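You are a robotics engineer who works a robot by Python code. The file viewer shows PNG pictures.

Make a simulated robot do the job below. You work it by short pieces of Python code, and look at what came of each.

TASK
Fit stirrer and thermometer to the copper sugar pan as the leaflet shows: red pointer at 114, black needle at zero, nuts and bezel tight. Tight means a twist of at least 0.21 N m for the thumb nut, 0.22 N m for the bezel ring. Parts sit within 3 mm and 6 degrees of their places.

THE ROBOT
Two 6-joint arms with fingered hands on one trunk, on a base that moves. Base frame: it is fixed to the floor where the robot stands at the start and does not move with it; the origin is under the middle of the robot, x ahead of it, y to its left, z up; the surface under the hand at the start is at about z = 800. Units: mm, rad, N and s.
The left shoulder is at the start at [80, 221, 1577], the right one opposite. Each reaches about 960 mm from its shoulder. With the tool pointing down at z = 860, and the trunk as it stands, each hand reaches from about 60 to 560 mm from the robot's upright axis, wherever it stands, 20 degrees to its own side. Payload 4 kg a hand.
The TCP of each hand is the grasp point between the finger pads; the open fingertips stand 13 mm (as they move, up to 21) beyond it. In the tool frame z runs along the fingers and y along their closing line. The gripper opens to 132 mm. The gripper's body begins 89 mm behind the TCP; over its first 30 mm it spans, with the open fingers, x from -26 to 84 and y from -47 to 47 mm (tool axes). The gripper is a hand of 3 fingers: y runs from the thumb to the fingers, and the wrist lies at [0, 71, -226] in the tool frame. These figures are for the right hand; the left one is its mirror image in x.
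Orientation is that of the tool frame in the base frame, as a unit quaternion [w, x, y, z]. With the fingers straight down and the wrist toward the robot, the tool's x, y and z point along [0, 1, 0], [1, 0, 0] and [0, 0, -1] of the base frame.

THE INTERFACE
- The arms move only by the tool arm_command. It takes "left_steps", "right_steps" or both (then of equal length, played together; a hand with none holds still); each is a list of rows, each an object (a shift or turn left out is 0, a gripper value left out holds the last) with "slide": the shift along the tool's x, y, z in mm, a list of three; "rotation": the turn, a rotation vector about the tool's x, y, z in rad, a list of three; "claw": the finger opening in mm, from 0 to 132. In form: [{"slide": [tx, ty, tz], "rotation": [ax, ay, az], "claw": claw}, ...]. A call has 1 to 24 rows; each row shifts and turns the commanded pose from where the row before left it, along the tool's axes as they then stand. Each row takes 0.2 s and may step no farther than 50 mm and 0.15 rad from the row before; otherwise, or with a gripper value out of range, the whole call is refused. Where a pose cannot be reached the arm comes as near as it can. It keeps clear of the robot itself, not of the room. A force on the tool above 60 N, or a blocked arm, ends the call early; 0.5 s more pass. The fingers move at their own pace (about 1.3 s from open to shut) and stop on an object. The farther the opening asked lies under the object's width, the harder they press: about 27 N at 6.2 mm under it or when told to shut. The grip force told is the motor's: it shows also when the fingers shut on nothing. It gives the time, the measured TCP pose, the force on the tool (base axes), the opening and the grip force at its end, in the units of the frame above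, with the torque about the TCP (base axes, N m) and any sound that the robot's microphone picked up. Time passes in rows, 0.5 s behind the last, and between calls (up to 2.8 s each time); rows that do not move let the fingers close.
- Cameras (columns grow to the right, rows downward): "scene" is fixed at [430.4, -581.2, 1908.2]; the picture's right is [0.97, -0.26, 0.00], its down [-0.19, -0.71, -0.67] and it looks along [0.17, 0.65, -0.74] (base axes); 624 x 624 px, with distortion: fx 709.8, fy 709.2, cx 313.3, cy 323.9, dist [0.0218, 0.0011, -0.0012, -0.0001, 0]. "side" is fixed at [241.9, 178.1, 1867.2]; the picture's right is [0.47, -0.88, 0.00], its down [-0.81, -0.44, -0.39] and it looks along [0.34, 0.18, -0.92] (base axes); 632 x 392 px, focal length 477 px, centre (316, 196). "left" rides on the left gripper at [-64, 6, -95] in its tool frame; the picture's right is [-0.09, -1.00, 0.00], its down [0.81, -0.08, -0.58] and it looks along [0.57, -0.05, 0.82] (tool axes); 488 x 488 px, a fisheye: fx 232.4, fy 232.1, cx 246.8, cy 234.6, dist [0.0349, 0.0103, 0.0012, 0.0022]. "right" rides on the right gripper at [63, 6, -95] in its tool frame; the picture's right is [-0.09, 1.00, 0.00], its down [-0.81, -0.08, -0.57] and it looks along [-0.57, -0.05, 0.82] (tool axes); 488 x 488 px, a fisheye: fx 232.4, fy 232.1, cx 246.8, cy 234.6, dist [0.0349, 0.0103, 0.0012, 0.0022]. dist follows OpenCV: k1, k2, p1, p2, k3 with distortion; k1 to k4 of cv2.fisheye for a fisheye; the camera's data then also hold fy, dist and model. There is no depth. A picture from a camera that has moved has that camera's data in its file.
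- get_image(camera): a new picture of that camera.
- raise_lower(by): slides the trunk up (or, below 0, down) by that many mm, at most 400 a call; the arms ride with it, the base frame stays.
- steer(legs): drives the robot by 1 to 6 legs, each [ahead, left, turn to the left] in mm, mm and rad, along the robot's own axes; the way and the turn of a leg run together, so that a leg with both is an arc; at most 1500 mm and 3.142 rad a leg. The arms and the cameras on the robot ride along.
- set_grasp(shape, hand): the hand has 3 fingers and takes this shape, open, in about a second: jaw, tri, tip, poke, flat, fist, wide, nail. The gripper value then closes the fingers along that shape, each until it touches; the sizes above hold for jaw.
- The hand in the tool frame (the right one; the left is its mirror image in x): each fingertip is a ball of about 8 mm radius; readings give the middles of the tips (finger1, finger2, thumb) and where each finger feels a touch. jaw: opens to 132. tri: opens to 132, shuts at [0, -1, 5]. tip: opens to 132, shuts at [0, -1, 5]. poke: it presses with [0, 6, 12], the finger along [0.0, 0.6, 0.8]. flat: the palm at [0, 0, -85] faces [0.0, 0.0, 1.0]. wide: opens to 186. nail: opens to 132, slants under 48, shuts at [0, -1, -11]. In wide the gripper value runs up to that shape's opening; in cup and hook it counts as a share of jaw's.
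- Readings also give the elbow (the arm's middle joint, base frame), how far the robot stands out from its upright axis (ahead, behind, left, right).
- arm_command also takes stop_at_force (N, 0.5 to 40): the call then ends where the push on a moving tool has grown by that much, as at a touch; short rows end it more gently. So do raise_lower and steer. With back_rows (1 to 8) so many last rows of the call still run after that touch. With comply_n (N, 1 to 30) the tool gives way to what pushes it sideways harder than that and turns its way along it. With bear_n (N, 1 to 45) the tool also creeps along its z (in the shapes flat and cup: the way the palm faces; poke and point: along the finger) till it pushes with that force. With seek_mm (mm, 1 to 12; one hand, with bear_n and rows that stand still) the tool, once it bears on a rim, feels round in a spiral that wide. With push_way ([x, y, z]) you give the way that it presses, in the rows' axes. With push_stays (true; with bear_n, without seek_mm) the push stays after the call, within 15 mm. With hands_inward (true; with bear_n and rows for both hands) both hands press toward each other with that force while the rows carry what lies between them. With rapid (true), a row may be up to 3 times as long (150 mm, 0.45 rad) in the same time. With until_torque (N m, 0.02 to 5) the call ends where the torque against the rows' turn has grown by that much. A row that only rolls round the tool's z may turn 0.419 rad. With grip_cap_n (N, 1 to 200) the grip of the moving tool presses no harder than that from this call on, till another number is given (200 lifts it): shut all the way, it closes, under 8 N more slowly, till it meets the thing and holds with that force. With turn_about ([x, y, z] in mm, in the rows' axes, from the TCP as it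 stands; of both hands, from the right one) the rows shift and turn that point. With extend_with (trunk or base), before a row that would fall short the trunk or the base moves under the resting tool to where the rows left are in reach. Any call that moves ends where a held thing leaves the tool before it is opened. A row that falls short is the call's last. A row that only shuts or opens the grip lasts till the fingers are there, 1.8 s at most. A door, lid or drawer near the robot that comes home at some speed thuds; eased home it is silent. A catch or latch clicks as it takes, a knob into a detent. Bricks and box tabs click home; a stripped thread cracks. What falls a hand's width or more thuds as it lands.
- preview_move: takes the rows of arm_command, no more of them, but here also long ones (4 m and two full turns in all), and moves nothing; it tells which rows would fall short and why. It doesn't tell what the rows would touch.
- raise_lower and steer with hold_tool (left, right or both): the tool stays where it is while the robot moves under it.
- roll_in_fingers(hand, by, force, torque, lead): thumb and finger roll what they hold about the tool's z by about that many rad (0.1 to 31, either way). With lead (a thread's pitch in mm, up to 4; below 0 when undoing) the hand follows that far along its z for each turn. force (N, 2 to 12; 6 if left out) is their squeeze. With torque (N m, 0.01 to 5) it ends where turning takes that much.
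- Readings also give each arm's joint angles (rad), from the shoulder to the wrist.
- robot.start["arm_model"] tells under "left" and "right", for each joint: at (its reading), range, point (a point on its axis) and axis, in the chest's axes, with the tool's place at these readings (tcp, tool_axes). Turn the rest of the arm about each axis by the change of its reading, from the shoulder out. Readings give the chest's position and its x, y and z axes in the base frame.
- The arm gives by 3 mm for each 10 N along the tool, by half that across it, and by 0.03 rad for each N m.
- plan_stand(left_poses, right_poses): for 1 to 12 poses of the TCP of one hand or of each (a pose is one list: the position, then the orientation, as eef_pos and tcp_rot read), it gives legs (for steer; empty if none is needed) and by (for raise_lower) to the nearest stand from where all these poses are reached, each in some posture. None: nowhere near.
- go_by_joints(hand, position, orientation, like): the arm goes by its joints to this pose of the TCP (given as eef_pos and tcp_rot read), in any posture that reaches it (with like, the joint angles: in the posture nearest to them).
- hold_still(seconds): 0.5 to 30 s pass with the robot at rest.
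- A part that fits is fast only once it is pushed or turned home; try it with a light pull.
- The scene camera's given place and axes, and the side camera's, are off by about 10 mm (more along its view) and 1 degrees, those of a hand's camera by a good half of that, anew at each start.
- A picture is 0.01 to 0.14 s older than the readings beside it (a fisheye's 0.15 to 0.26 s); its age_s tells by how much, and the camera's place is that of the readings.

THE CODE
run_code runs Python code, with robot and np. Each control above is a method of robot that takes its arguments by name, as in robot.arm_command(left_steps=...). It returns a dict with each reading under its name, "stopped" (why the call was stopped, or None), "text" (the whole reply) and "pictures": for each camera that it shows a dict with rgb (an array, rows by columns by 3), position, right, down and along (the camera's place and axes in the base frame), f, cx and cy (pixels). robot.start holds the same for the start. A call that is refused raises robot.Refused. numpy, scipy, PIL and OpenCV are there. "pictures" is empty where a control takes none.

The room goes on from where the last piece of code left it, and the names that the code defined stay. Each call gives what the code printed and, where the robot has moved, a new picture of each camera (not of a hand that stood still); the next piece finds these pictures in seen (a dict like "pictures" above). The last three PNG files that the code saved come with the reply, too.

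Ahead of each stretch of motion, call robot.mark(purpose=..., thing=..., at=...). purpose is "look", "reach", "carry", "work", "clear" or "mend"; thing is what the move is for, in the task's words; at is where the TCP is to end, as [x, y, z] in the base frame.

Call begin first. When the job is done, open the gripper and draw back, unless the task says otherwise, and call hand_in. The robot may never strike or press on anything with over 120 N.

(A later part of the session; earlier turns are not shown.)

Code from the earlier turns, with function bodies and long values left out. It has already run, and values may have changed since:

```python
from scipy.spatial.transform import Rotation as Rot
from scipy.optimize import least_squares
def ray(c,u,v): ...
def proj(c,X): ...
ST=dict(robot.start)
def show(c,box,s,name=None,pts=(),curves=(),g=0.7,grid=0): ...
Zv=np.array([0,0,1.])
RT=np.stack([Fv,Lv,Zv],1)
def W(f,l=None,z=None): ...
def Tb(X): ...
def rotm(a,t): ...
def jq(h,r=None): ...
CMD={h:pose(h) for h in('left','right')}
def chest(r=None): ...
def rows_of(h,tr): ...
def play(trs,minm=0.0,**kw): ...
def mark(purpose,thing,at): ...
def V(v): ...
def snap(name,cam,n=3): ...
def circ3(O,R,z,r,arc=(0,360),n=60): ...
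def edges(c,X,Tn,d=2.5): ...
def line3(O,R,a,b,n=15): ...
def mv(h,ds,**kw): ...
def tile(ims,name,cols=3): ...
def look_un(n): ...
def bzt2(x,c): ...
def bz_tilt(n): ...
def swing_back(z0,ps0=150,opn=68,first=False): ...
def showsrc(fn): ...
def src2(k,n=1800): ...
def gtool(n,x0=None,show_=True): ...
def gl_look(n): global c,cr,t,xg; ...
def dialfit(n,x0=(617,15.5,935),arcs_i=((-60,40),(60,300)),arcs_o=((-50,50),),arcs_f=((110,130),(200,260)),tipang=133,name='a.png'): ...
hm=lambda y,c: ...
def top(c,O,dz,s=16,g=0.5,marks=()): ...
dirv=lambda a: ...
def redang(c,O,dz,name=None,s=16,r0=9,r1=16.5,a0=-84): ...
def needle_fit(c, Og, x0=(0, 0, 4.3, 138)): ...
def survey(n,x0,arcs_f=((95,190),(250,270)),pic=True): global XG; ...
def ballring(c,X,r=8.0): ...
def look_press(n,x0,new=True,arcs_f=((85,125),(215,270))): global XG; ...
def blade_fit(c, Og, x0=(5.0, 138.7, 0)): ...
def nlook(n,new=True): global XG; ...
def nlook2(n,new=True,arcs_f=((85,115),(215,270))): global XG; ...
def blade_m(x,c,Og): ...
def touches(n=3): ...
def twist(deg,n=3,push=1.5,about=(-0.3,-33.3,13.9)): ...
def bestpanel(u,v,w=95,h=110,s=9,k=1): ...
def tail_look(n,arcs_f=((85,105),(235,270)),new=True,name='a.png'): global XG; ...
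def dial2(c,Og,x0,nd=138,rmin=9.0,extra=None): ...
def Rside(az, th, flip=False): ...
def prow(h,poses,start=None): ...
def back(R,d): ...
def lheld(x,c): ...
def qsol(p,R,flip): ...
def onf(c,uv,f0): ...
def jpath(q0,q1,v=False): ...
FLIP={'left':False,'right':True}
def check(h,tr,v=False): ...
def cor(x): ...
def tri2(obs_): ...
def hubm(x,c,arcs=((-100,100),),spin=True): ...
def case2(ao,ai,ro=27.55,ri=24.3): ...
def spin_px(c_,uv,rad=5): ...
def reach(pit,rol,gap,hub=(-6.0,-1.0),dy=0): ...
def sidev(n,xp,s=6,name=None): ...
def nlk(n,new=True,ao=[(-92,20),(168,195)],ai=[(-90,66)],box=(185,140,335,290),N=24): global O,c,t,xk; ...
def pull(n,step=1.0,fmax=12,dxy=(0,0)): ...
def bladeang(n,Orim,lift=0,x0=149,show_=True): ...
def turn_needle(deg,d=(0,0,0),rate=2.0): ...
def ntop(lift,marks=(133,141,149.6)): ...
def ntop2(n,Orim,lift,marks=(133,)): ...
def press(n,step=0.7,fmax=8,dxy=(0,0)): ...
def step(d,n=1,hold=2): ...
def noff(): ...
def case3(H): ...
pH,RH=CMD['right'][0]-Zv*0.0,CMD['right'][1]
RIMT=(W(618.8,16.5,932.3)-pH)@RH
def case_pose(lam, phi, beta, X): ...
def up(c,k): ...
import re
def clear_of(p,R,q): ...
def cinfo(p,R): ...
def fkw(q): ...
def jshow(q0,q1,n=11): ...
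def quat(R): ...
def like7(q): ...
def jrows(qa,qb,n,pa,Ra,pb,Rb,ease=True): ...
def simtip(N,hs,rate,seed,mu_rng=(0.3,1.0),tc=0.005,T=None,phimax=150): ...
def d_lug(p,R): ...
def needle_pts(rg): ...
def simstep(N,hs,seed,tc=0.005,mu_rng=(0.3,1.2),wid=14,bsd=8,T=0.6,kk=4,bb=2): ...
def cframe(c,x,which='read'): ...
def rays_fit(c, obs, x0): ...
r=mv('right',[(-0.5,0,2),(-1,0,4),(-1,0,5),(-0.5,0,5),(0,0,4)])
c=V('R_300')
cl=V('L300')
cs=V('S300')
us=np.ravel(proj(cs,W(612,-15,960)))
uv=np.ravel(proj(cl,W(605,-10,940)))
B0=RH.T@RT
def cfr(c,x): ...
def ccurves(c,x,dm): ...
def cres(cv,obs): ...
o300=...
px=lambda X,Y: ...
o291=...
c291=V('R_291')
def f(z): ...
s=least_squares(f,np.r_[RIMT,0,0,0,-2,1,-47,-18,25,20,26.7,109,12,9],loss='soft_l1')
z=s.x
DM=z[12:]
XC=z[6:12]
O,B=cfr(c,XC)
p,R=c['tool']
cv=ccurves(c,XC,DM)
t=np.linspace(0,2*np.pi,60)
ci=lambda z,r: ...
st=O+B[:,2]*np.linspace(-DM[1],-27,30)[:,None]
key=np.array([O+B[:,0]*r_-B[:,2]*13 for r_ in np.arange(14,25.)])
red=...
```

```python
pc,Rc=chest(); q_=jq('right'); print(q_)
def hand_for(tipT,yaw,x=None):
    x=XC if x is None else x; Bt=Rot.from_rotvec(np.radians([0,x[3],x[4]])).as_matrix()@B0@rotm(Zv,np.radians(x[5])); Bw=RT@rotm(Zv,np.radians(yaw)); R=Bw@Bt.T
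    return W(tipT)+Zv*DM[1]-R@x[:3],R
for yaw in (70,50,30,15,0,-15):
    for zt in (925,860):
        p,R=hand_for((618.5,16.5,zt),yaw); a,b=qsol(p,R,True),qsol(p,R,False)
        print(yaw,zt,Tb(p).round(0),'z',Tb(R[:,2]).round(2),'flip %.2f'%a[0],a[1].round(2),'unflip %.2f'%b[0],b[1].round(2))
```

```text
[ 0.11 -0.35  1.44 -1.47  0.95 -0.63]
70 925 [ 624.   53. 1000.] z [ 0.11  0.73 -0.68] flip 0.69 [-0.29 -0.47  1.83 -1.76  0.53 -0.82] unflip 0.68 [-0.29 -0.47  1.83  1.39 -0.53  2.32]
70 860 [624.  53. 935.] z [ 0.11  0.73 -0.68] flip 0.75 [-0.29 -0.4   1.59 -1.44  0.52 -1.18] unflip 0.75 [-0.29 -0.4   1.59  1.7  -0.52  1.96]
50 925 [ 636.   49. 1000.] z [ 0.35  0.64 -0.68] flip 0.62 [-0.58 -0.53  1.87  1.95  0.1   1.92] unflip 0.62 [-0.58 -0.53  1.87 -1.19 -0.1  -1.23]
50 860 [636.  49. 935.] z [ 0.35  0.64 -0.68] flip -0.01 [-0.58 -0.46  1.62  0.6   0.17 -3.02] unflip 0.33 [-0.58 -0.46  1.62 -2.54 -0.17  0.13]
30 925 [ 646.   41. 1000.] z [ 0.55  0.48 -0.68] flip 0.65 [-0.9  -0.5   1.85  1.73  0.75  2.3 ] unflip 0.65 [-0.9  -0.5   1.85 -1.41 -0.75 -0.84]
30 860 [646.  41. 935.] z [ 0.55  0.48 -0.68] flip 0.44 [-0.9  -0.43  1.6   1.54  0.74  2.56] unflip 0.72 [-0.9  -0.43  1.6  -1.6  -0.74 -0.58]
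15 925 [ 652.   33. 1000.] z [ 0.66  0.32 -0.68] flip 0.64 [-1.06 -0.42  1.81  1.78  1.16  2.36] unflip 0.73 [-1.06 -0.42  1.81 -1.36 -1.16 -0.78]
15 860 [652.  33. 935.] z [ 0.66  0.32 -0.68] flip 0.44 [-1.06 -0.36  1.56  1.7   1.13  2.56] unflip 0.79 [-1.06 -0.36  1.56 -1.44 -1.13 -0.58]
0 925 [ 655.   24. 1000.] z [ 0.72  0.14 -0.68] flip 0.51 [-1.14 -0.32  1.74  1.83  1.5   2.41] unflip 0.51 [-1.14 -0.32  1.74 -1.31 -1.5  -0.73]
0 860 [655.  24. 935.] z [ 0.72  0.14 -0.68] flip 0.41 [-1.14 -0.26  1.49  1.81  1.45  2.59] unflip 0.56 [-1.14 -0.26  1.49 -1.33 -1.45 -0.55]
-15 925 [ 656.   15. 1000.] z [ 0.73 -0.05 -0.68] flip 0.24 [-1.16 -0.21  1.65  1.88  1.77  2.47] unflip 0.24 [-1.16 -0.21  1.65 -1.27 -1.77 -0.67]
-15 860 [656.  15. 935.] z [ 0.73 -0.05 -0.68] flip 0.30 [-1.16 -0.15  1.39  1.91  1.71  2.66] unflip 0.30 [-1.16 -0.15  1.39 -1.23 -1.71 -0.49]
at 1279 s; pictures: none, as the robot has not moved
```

```python
def tipof(p,R,x=None):
    x=XC if x is None else x; Bt=Rot.from_rotvec(np.radians([0,x[3],x[4]])).as_matrix()@B0; return p+R@(x[:3]-DM[1]*Bt[:,2])
HE=np.array([[12,7,2],[-12,3,1],[0,-4,-2],[12,25,-5],[-12,25,-5],[12,47,-48],[-12,47,-48],[0,-25,-18],[0,-50,-50],[26,47,-89],[-26,47,-89],[84,20,-89],[84,-20,-89]],float)
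p0,R0=CMD['right']; p1=p0+W(0,-3,42); q1=qsol(p1,R0,True)[1]
p2,R2=hand_for((618.5,16.0,928),0); q2=qsol(p2,R2,False)[1]
tr=[(p0+W(0,-.3,5),R0,0),(p0+W(0,-1,16),R0,0),(p0+W(0,-2,30),R0,0)]+jrows(q1,q2,13,p1,R0,p2,R2)
for p,R,c_ in tr:
    Q=np.array([Tb(p+R@x) for x in HE]); dk=np.linalg.norm(np.c_[Q[:,:2]-[642,110],np.maximum(Q[:,2]-981,0)],axis=1).min(); dh=np.linalg.norm(np.c_[Q[:,:2]-[617,80],np.maximum(Q[:,2]-967,0)],axis=1).min()
    print(Tb(p).round(0),'tip',Tb(tipof(p,R)).round(0),'knob %.0f hub %.0f'%(dk,dh),'wrist',Tb(p+R@[0,71,-226]).round(0),'lowest %.0f'%Q[:,2].min())
rows=rows_of('right',tr); print([round(float(np.linalg.norm(x['rotation'])),3) for x in rows],[round(float(np.linalg.norm(x['slide']))) for x in rows])
print(robot.preview_move(right_steps=rows)['text'])
```

```text
[615.  17. 971.] tip [572.  22. 899.] knob 94 hub 61 wrist [ 544. -202. 1029.] lowest 913
[615.  16. 982.] tip [572.  21. 910.] knob 96 hub 66 wrist [ 544. -202. 1040.] lowest 924
[615.  15. 996.] tip [572.  20. 924.] knob 99 hub 69 wrist [ 544. -203. 1054.] lowest 938
[ 623.   17. 1006.] tip [581.  21. 934.] knob 98 hub 70 wrist [ 546. -198. 1068.] lowest 950
[ 644.   23. 1000.] tip [604.  27. 927.] knob 87 hub 65 wrist [ 550. -182. 1072.] lowest 949
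[669.  31. 995.] tip [631.  34. 920.] knob 78 hub 62 wrist [ 554. -159. 1077.] lowest 950
[690.  38. 991.] tip [654.  39. 916.] knob 71 hub 67 wrist [ 556. -134. 1083.] lowest 953
[706.  43. 990.] tip [672.  43. 914.] knob 71 hub 75 wrist [ 554. -110. 1088.] lowest 957
[717.  46. 990.] tip [684.  45. 913.] knob 74 hub 71 wrist [ 549.  -85. 1094.] lowest 962
[722.  48. 991.] tip [689.  45. 914.] knob 73 hub 67 wrist [ 541.  -60. 1099.] lowest 968
[720.  47. 992.] tip [688.  44. 915.] knob 67 hub 62 wrist [ 529.  -36. 1105.] lowest 974
[713.  45. 994.] tip [681.  40. 917.] knob 63 hub 56 wrist [ 515.  -13. 1110.] lowest 980
[700.  40. 997.] tip [666.  34. 920.] knob 61 hub 51 wrist [ 497.    8. 1116.] lowest 983
[ 680.   33. 1000.] tip [646.  26. 924.] knob 61 hub 51 wrist [ 477.   28. 1122.] lowest 986
[ 662.   27. 1002.] tip [626.  19. 927.] knob 63 hub 53 wrist [ 461.   41. 1126.] lowest 988
[ 655.   24. 1003.] tip [618.  16. 928.] knob 65 hub 53 wrist [ 455.   45. 1128.] lowest 989
[0.0, 0.0, 0.0, 0.034, 0.09, 0.122, 0.12, 0.118, 0.116, 0.114, 0.113, 0.112, 0.112, 0.112, 0.082, 0.031] [5, 11, 14, 13, 23, 27, 22, 17, 11, 5, 2, 8, 15, 21, 19, 8]
every row is in reach
right fingertips at the last pose, as now bent (base frame): [[592.0, 263.0, 991.0], [600.0, 278.0, 1009.0], [601.0, 264.0, 1006.0]]
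at 1279 s; pictures: scene, side
```

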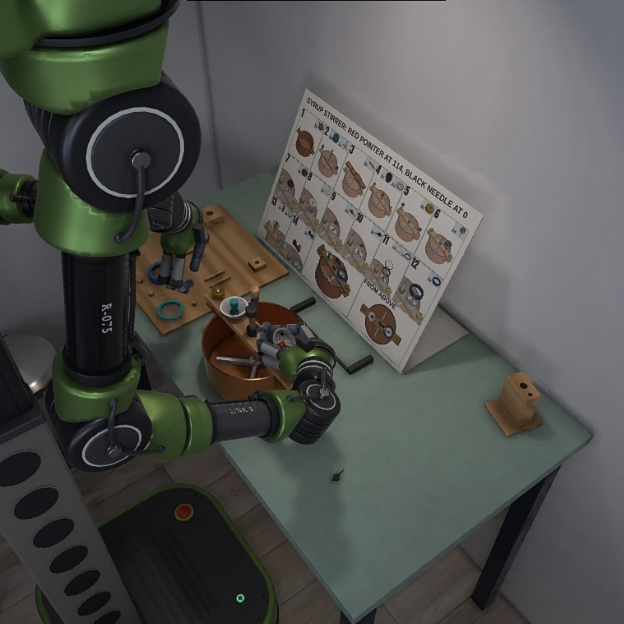

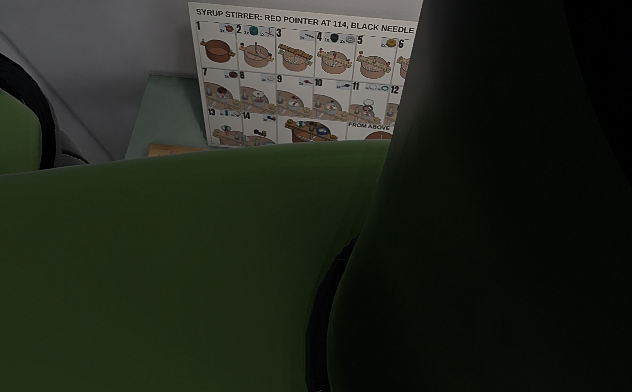

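```python
p1=p0+W(0,-3,47); q1=qsol(p1,R0,True)[1]
tr=[(p0+W(0,-.3,6),R0,0),(p0+W(0,-1,19),R0,0),(p0+W(0,-2,35),R0,0)]+jrows(q1,q2,13,p1,R0,p2,R2)
assert 'every row is in reach' in robot.preview_move(right_steps=rows_of('right',tr))['text']
mark('mend','thermometer case upright over its hole',p2)
FLIP['right']=False
r=play({'right':tr},minm=-9); print(r['stopped'],jq('right'),ST['right_fingertips'],ST['right_touch'])
c=snap('R_301','right',10); cl=snap('L301','left',12); cs=snap('S301','scene',8)
us=np.ravel(proj(cs,W(618,16,1000))); uv=np.ravel(proj(cl,W(618,16,935)))
cv=ccurves(c,XC,DM)
tile([show(c,(170,20,400,370),2.6,curves=[cv['rim'][::3],cv['stem'][::3]],grid=20),show(cl,(uv[0]-33,uv[1]-50,uv[0]+33,uv[1]+50),9.1,grid=10),show(cs,(us[0]-43,us[1]-65,us[0]+43,us[1]+65),7,grid=10)],'a.png',3)
```

```text
right T [ 656.1   22.8 1002.6] psi 124.7 tilt 47.4 d_cmd [ 1.4 -1.  -0.3] 0.2 deg F [-0.3  0.6 -1.5] Tq [ 0.01 -0.05  0.  ] gap 7.8 grip 19.8
None [-1.15 -0.33  1.75 -1.31 -1.5  -0.73] [[12.0, 7.6, 3.6], [-12.6, 1.7, 2.2], [0.9, -3.6, -1.7]] [[12.5, 33.1, -43.3], None, [1.8, -15.8, -23.5]]
at 1283 s; pictures: scene, right, side, a.png
```

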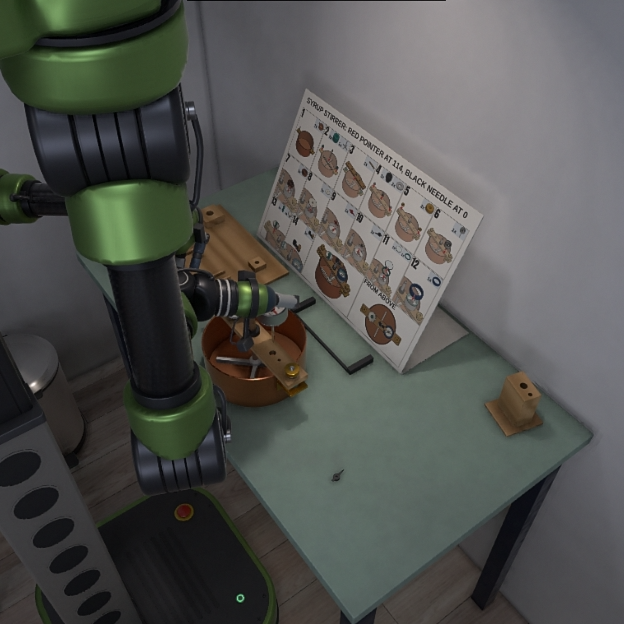

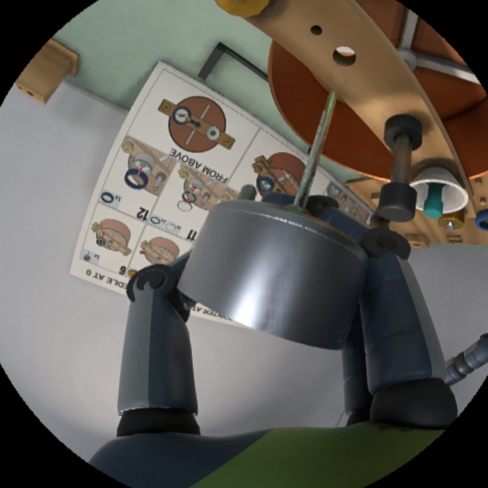

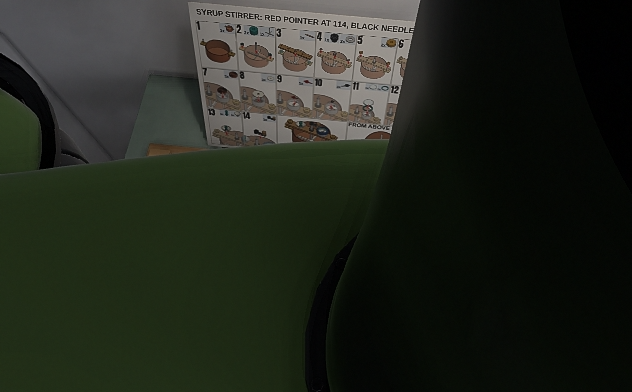

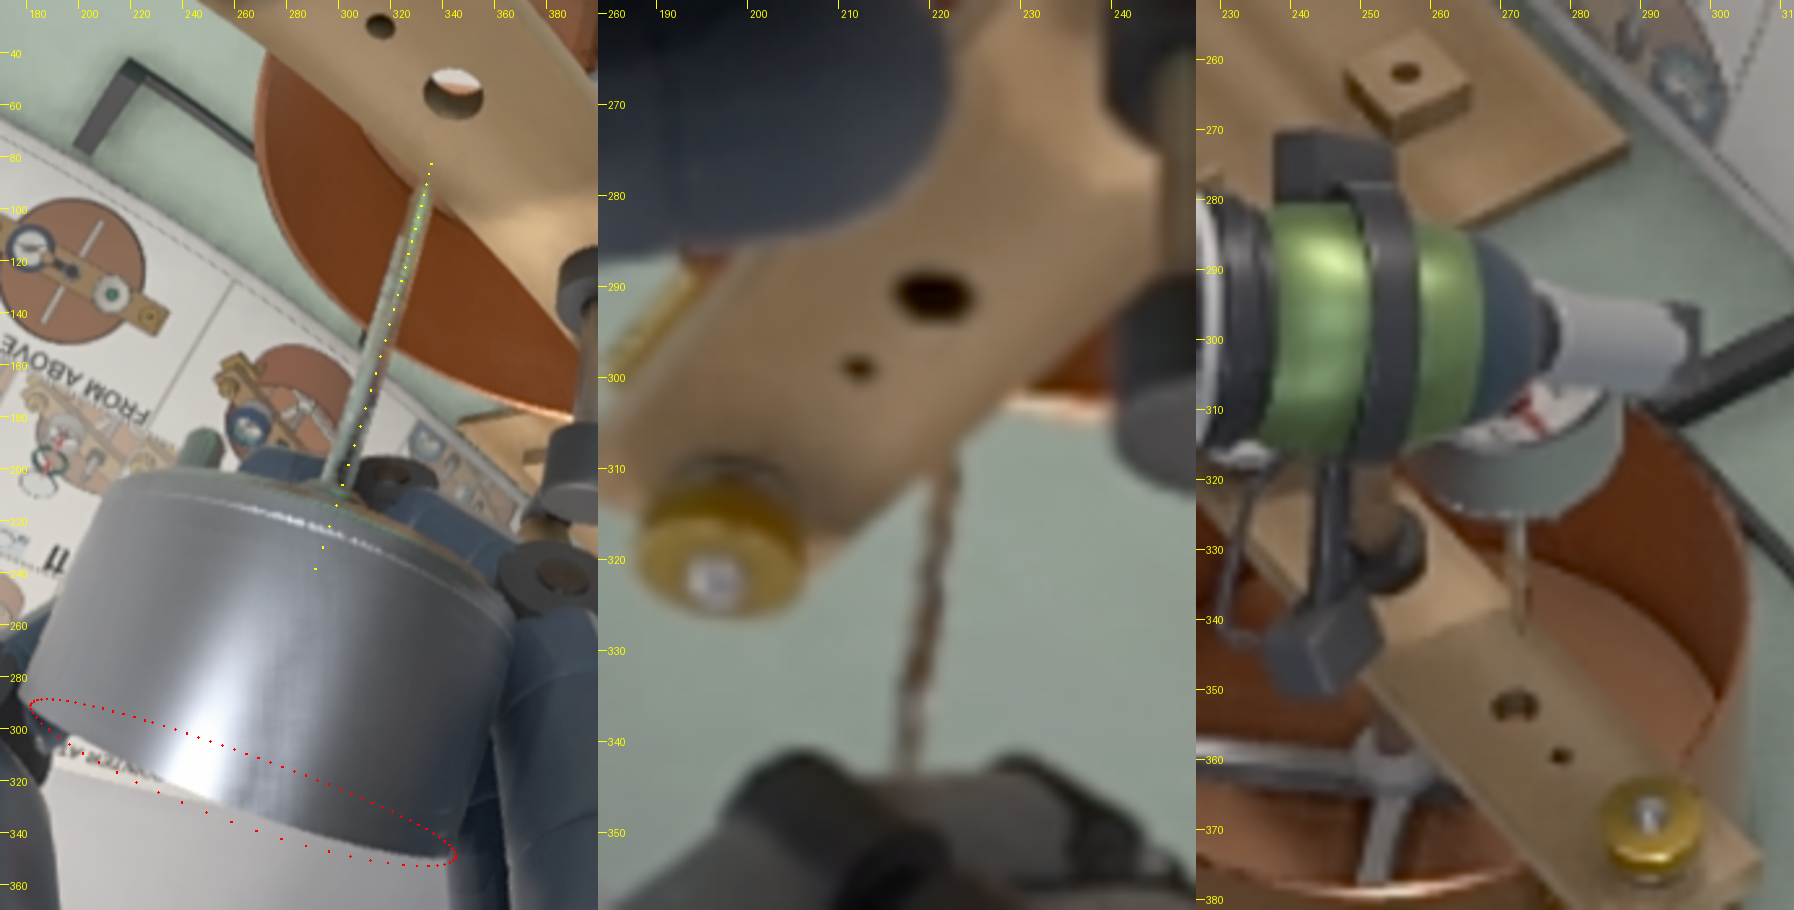

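```python
c=V('R_301'); cl=V('L301'); cs=V('S301')
def crop(cc,box,s): return show(cc,box,s,grid=10,g=0.8)
tile([crop(c,(310,20,370,120),9),crop(cl,(205,283,235,333),18),crop(cs,(258,315,288,365),18)],'a.png',3)
def stem_line(cc,rows,u0,u1,w=5):
    # centre of the stem on each picture row, from the difference to the background at both sides
    out=[]
    for v,u in zip(rows,np.linspace(u0,u1,len(rows))):
        i=int(round(u)); seg=cc['f32'][v,i-w:i+w+1]; bg=np.linspace(seg[0],seg[-1],2*w+1); d=np.linalg.norm(seg-bg,axis=1); d=np.minimum(d,0.6*d.max()); out.append((i-w+(d*np.arange(2*w+1)).sum()/d.sum(),v))
    return np.array(out)
sl=stem_line(cl,list(range(314,342)),221.2,217.7,4); ss=stem_line(cs,list(range(327,337)),272.6,273,3); sr=np.r_[stem_line(c,list(range(104,128)),328.5,321.7,8),stem_line(c,list(range(165,195)),310.6,301,10)]
print(sl[[0,-1]],ss[[0,-1]],sr[[0,-1]])
HOLE=W(618.5,16.0,905.3)
def shifted(cc,uv):
    d=ray(cc,*uv); v=HOLE-cc['position']; c2=dict(cc); c2['position']=cc['position']+(v-d*(v@d)); print('shift',Tb(c2['position']-cc['position']).round(1)); return c2
cR=shifted(c,(344.3,56.0)); cL=shifted(cl,(220.4,291.1)); cS=shifted(cs,(271.9,352.4))
def f(z):
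    T_=W(z[:3]); a=W(z[3],z[4],1); out=list(np.ravel(proj(cR,T_))-[333.6,89.3])+list((np.ravel(proj(cS,T_))-[273.2,342.6])*[1,.5])
    for cc,S in((cR,sr),(cL,sl),(cS,ss)):
        out+=list(cres(dict(s=proj(cc,T_+a*np.linspace(0,80,80)[:,None])),[('s',*x) for x in S])/np.sqrt(len(S))*2)
    return np.array(out)
s=least_squares(f,[618,16,928,0,0]); print(s.x.round(3),np.sqrt(np.diag(np.linalg.inv(s.jac.T@s.jac))).round(3)*0.5,s.fun[:4].round(2),np.abs(s.fun[4:]).max()); TZ=s.x
```

```text
[[221.35 314.  ]
 [217.55 341.  ]] [[272.38 327.  ]
 [272.99 336.  ]] [[330.3  104.  ]
 [303.28 194.  ]]
shift [2.  0.1 1. ]
shift [-1.4 -0.4 -0.4]
shift [0.2 0.2 0.2]
[622.97  17.64 930.92  -0.04  -0.04] [0.65 0.54 1.06 0.02 0.02] [-0.05 -0.09 -0.34 -0.45] 0.3550625565488609
at 1283 s; pictures: a.png
```

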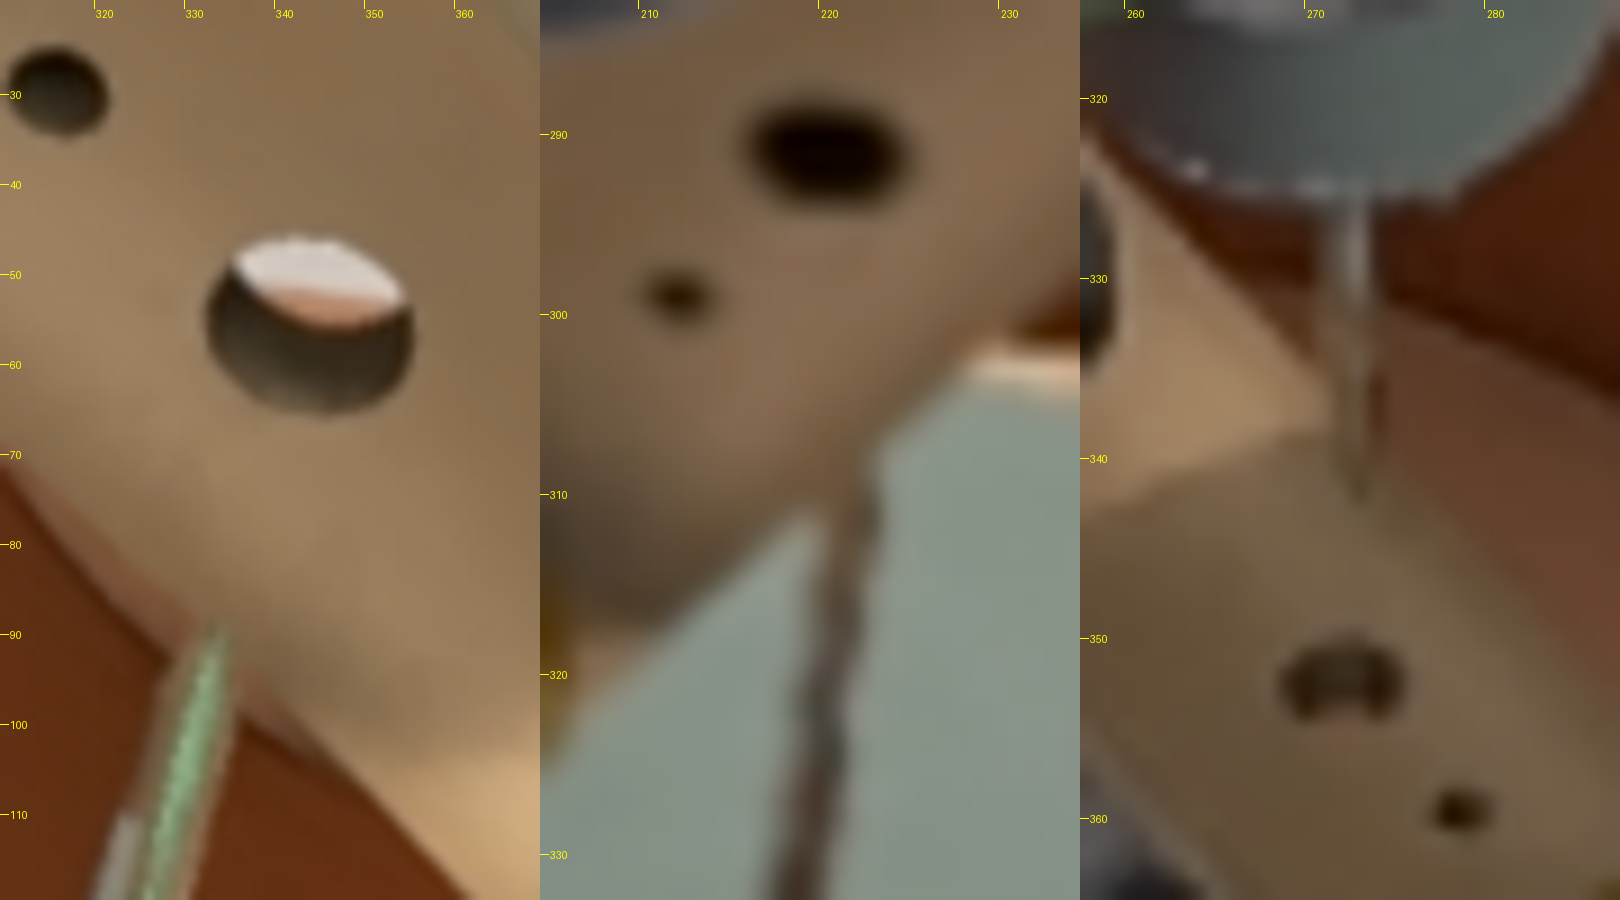

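```python
p0,R0=CMD['right']
mark('mend','thermometer stem into its hole',p0+W(-4.5,-0.3,-68))
r=mv('right',[(-3.5,-1.1,-5),(-2.3,-0.6,-8),(0,0,-10),(0,0,-10),(0.3,0.4,-10),(0.4,0.4,-10),(0.3,0.4,-10),(0.3,0.2,-5)],stop_at_force=3); print(r['stopped'],ST['right_fingertips'],ST['right_touch'],r['clock'])
c=snap('R_302','right',8); cl=snap('L302','left',8); cs=snap('S302','scene',8)
us=np.ravel(proj(cs,W(618,16,940))); uv=np.ravel(proj(cl,W(618,16,935)))
tile([show(c,(170,60,420,370),2.6,grid=20),show(cl,(uv[0]-45,uv[1]-56,uv[0]+45,uv[1]+56),7.2,grid=10),show(cs,(us[0]-43,us[1]-53,us[0]+43,us[1]+54),7.5,grid=10)],'a.png',3)
```

```text
right T [651.8  22.7 936.5] psi 124.8 tilt 47.4 d_cmd [ 1.5 -0.7  1.6] 0.2 deg F [-0.7 -0.7 -1.6] Tq [ 0.02 -0.05  0.01] gap 6.7 grip 20.7
None [[11.5, 6.3, 2.7], [-12.6, 1.7, 2.2], [0.9, -3.6, -1.7]] [[11.9, 31.8, -43.3], None, [1.8, -14.1, -19.6]] 1285.9
at 1286 s; pictures: scene, right, side, a.png
```

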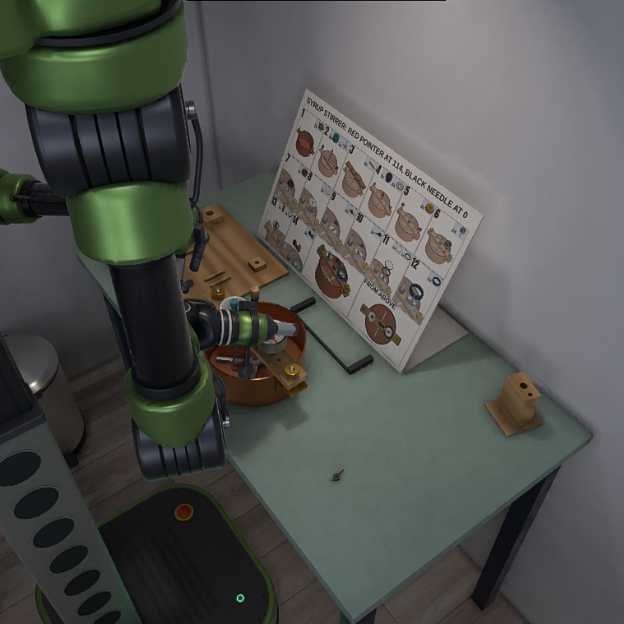

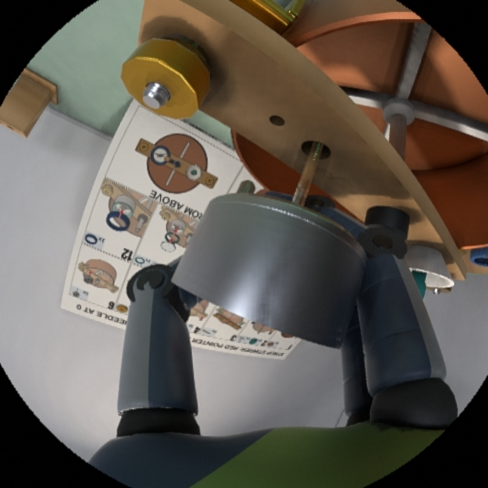

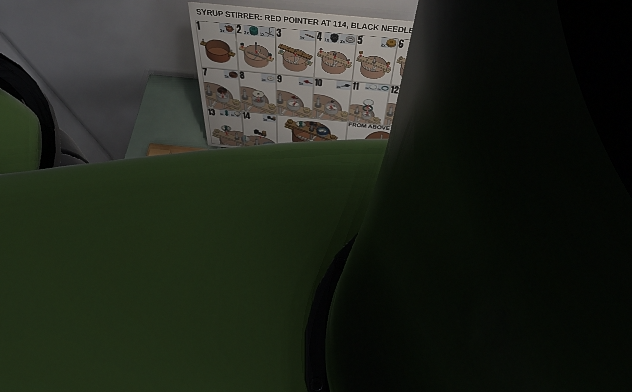

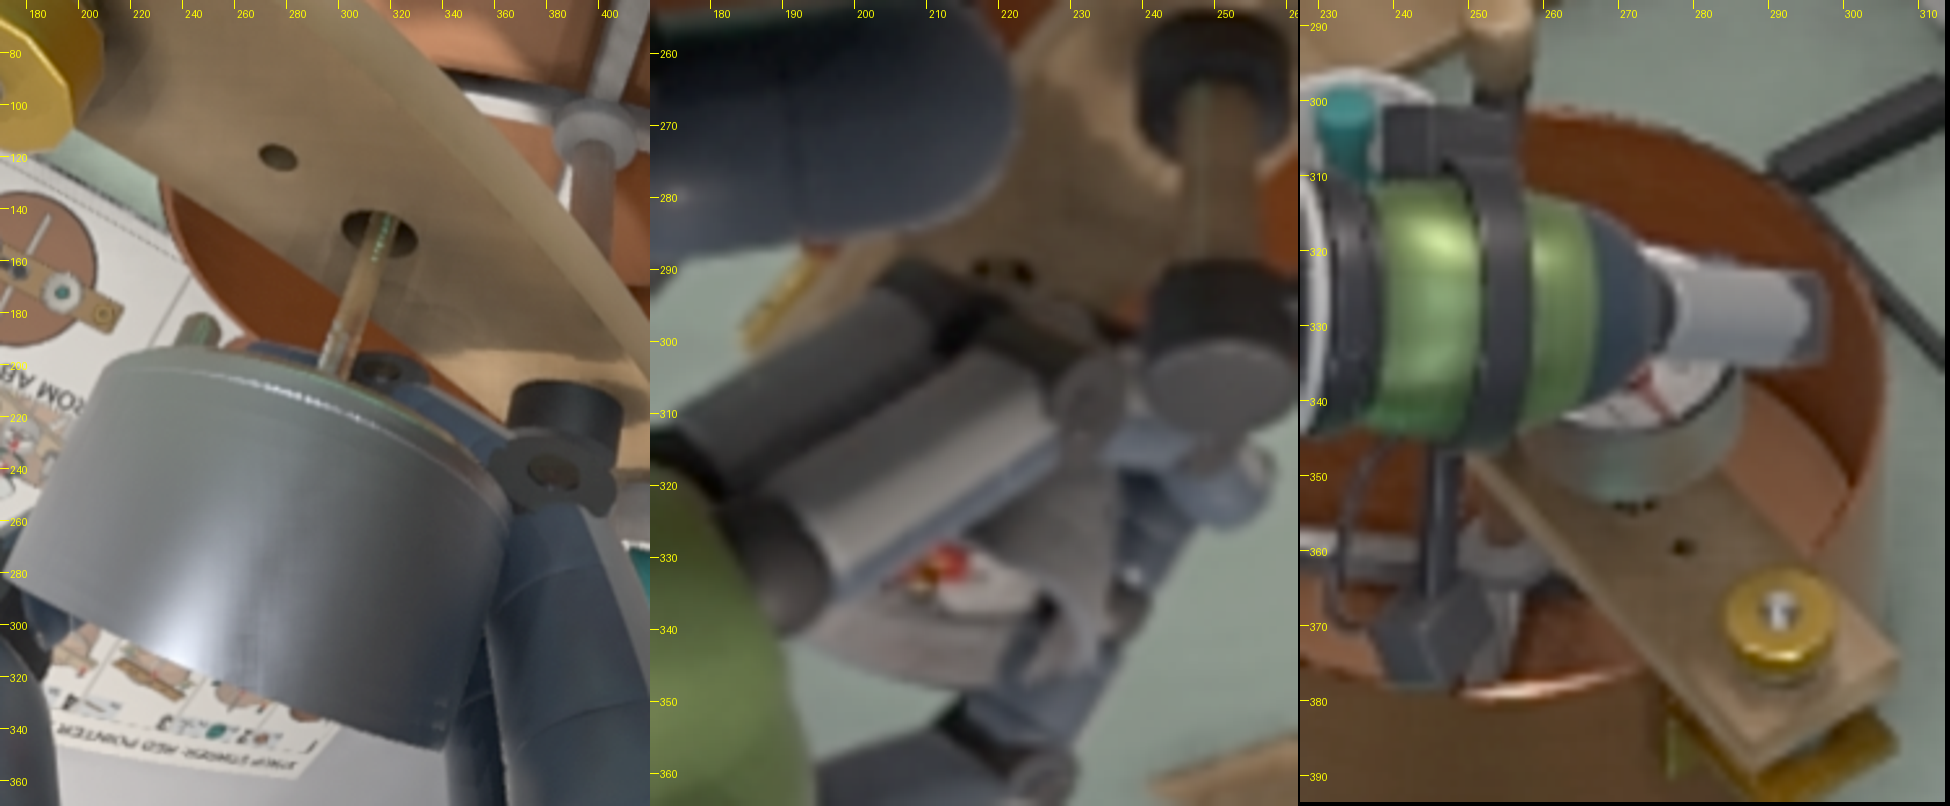

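```python
p0,R0=CMD['right']; u=W(-0.56,0.82,0)
mark('mend','let the thermometer case slide down into the bridge',p0+u*6)
tr=[(p0+u*s_,R0,cl_) for s_,cl_ in((0.5,9),(1.5,12.5),(3,16),(4.5,20),(6,24),(6,28),(6,33),(6,38),(6,38))]
r=play({'right':tr}); print(r['stopped'],ST['right_fingertips'],ST.get('right_touch'),re.findall(r'heard[^\n]*',r['text']))
c=snap('R_303','right',8); cl=snap('L303','left',8); cs=snap('S303','scene',8)
us=np.ravel(proj(cs,W(618,16,940))); uv=np.ravel(proj(cl,W(618,16,935)))
tile([show(c,(170,60,420,370),2.6,grid=20),show(cl,(uv[0]-45,uv[1]-56,uv[0]+45,uv[1]+56),7.2,grid=10),show(cs,(us[0]-43,us[1]-53,us[0]+43,us[1]+54),7.5,grid=10)],'a.png',3)
```

```text
right T [648.1  27.3 934.1] psi 124.9 tilt 47.3 d_cmd [ 1.2 -1.1 -0.8] 0.3 deg F [0.8 0.6 0. ] Tq [-0.01 -0.01  0.  ] gap 37.0 grip 0.0
None [[11.7, 27.0, 5.5], [-12.7, 27.2, 5.4], [-0.3, -27.5, 5.1]] [[11.9, 31.8, -43.3], None, [1.8, -14.1, -19.6]] []
at 1289 s; pictures: scene, right, side, a.png
```

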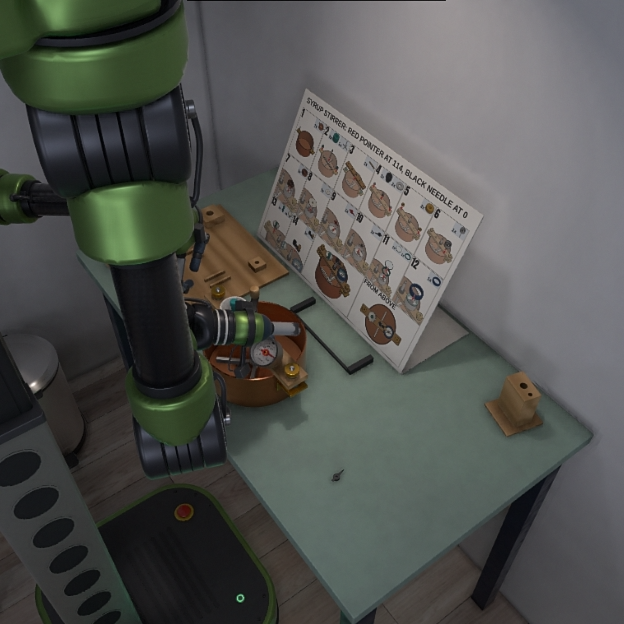

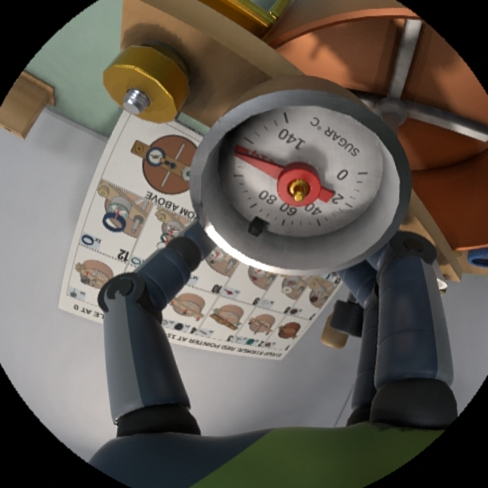

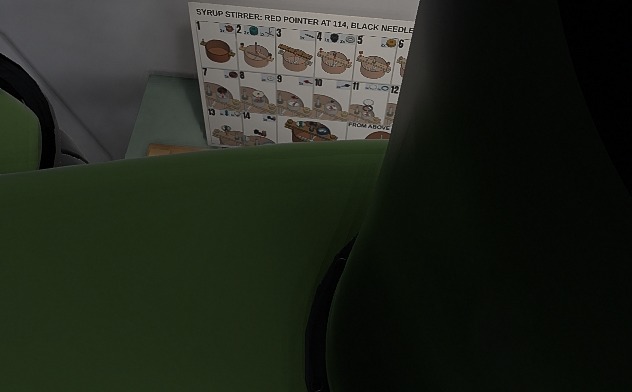

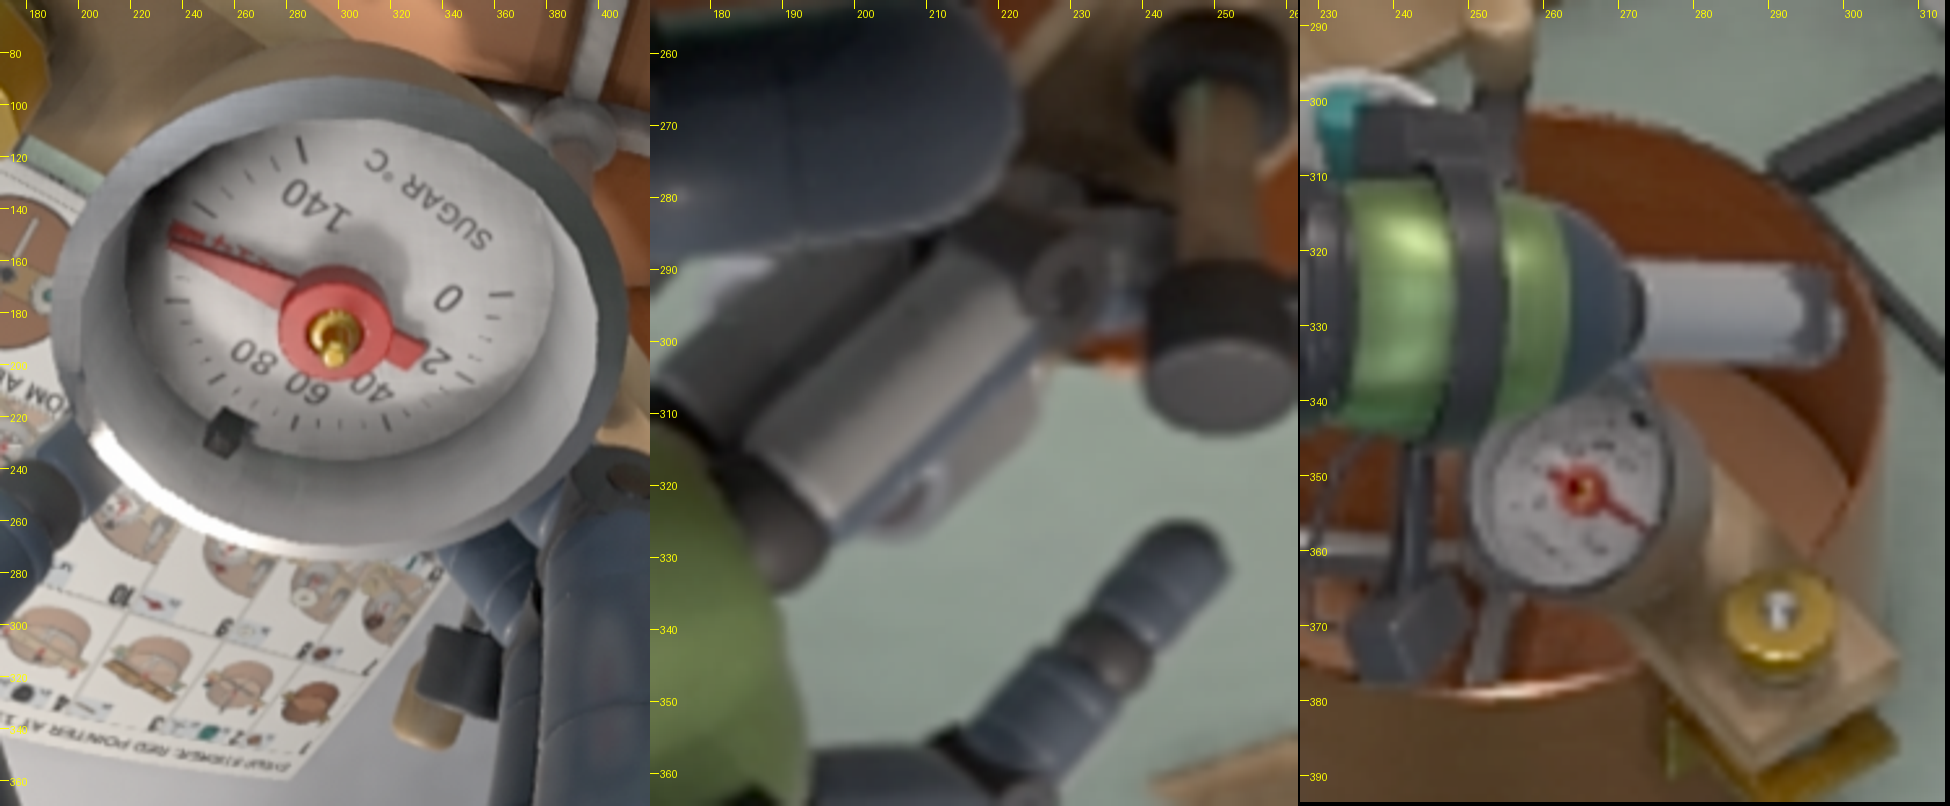

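```python
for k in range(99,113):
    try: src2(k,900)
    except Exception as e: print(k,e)
c=snap('R_303','right',16); show(c,(175,65,425,290),6,'a.png',g=0.6,grid=10)
```

```text
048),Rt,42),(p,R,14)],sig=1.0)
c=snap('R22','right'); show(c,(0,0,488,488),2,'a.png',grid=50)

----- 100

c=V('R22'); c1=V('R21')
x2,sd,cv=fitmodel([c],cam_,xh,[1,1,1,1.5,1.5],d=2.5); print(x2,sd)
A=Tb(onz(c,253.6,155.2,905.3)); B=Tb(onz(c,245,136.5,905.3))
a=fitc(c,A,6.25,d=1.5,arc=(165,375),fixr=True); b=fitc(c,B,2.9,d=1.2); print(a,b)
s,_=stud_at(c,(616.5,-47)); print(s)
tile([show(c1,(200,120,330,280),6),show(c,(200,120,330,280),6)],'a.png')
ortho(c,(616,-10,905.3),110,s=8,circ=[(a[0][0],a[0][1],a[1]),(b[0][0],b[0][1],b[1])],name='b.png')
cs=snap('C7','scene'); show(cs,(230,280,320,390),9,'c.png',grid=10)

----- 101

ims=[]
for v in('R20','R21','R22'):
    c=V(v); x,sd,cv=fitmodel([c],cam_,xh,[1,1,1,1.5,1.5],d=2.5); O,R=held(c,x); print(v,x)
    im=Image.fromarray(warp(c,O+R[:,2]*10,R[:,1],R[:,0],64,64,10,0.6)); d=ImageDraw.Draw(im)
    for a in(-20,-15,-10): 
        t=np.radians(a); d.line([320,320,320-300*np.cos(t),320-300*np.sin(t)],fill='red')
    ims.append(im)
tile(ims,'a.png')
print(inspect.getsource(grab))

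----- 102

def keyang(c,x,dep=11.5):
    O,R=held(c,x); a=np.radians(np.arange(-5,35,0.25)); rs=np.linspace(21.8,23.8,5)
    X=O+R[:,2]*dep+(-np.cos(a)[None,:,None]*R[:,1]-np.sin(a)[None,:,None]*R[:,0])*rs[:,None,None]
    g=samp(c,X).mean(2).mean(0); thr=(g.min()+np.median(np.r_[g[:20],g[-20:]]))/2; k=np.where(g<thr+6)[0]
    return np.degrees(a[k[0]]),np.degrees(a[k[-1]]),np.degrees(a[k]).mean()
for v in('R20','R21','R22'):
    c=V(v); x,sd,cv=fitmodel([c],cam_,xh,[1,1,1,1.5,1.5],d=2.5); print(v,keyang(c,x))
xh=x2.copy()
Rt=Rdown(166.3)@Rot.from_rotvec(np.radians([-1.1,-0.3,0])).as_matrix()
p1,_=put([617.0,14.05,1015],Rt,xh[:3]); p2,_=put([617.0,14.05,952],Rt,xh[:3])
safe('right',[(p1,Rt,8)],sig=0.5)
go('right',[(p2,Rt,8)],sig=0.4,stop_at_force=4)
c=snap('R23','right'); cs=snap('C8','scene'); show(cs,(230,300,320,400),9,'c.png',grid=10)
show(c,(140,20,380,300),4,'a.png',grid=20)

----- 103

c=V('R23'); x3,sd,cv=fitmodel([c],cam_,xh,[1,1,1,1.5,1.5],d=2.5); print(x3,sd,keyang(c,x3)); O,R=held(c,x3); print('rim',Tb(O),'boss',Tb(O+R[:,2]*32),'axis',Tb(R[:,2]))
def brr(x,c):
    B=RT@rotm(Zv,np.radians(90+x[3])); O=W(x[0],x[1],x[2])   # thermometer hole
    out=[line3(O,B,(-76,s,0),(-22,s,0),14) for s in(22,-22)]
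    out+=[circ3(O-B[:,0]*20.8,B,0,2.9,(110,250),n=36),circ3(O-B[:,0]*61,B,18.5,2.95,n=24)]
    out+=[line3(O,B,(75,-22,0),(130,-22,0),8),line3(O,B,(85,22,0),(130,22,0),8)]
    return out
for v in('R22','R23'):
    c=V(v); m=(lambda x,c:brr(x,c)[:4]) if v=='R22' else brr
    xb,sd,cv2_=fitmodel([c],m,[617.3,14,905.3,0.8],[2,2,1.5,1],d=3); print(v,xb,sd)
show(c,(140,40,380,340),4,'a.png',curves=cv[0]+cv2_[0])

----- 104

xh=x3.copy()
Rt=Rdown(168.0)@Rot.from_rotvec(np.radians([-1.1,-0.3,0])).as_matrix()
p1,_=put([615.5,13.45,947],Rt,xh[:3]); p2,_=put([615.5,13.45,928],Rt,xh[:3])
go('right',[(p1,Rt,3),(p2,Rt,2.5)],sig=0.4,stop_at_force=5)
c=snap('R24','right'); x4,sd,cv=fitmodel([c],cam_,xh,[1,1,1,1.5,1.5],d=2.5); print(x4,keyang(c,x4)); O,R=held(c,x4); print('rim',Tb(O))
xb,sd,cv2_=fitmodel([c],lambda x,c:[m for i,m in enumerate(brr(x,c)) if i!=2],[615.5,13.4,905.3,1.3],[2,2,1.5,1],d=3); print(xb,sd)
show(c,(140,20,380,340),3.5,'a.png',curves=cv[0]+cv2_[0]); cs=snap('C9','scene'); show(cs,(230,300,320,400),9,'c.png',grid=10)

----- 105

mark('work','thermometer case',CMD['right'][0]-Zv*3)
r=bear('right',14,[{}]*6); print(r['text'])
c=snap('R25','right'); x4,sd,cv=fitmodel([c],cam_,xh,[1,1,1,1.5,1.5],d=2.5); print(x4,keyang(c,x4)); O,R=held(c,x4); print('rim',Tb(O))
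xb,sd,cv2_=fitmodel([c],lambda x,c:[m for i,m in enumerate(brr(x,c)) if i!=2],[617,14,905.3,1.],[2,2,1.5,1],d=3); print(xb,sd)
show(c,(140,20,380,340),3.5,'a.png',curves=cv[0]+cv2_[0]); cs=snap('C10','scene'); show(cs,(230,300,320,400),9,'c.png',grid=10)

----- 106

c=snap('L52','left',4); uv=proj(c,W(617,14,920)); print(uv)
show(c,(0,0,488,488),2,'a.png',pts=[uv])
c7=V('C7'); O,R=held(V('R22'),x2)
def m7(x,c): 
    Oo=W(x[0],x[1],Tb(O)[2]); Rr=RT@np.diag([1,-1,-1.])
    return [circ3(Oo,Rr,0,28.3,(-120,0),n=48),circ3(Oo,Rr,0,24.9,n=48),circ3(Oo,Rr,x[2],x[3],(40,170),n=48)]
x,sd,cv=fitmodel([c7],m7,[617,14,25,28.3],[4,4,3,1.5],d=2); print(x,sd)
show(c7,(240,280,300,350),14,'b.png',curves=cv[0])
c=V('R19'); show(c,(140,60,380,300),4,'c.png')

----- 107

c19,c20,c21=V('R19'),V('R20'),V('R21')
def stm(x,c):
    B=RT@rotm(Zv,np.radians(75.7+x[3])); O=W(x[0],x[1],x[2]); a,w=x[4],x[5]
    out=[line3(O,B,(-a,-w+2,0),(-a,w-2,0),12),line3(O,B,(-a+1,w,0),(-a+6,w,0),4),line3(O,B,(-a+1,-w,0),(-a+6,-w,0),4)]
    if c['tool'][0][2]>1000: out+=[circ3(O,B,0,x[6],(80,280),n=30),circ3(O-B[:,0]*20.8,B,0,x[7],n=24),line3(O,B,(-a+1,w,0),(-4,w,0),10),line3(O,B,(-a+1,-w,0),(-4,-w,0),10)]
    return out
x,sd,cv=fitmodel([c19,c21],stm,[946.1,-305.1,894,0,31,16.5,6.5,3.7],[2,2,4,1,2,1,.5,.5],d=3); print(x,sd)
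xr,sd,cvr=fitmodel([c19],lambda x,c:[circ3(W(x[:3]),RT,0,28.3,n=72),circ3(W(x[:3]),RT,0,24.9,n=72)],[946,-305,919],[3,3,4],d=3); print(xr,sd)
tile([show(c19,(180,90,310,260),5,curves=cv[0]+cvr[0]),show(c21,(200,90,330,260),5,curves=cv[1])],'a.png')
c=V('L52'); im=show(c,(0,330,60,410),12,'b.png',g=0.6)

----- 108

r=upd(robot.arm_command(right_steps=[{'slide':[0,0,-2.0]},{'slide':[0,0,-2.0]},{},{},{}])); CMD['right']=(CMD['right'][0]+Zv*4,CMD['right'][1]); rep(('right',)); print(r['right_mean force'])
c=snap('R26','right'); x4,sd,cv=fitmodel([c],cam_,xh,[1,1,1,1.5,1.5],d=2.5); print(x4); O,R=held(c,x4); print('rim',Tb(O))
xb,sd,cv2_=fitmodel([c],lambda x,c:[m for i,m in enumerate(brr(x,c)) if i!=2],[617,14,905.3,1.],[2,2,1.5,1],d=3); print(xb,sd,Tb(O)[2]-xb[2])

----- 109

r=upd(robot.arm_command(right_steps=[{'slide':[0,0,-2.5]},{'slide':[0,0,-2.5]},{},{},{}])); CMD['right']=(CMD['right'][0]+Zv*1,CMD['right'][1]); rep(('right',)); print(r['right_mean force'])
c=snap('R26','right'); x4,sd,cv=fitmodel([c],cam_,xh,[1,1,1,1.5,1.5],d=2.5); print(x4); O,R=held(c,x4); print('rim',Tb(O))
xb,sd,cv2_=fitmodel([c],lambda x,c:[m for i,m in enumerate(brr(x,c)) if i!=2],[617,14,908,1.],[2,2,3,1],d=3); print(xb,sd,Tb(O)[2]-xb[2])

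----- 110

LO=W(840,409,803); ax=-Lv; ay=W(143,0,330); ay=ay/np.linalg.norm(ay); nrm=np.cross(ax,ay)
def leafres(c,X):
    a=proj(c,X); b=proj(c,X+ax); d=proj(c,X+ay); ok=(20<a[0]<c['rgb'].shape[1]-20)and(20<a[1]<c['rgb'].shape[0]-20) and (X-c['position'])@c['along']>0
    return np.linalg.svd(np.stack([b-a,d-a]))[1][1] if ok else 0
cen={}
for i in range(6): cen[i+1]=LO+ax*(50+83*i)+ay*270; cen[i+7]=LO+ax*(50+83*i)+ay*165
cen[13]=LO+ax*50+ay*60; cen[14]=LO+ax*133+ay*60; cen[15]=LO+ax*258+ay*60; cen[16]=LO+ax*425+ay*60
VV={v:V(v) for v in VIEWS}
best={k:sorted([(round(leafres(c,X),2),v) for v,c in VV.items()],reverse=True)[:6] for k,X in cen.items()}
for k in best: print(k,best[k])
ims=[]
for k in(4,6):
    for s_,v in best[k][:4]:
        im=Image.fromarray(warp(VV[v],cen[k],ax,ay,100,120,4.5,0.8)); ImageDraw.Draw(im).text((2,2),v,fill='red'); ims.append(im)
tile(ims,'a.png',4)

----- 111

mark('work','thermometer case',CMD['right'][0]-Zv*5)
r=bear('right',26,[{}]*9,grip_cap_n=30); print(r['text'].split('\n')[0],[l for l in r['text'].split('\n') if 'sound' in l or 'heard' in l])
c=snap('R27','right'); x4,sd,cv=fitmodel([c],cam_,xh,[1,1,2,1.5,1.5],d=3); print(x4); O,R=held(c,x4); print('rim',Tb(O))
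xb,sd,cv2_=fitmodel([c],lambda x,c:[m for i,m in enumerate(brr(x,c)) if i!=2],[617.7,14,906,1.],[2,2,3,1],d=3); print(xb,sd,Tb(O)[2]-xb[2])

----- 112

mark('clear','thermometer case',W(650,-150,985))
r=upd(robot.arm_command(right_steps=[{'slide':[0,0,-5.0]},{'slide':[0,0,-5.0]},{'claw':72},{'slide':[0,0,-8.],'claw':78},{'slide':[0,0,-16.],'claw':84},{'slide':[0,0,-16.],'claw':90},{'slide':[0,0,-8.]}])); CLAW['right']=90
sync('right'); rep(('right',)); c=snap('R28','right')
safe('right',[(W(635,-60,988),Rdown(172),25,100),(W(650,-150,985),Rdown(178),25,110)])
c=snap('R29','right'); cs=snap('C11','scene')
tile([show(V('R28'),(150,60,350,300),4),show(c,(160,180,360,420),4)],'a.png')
at 1289 s; pictures: a.png
```

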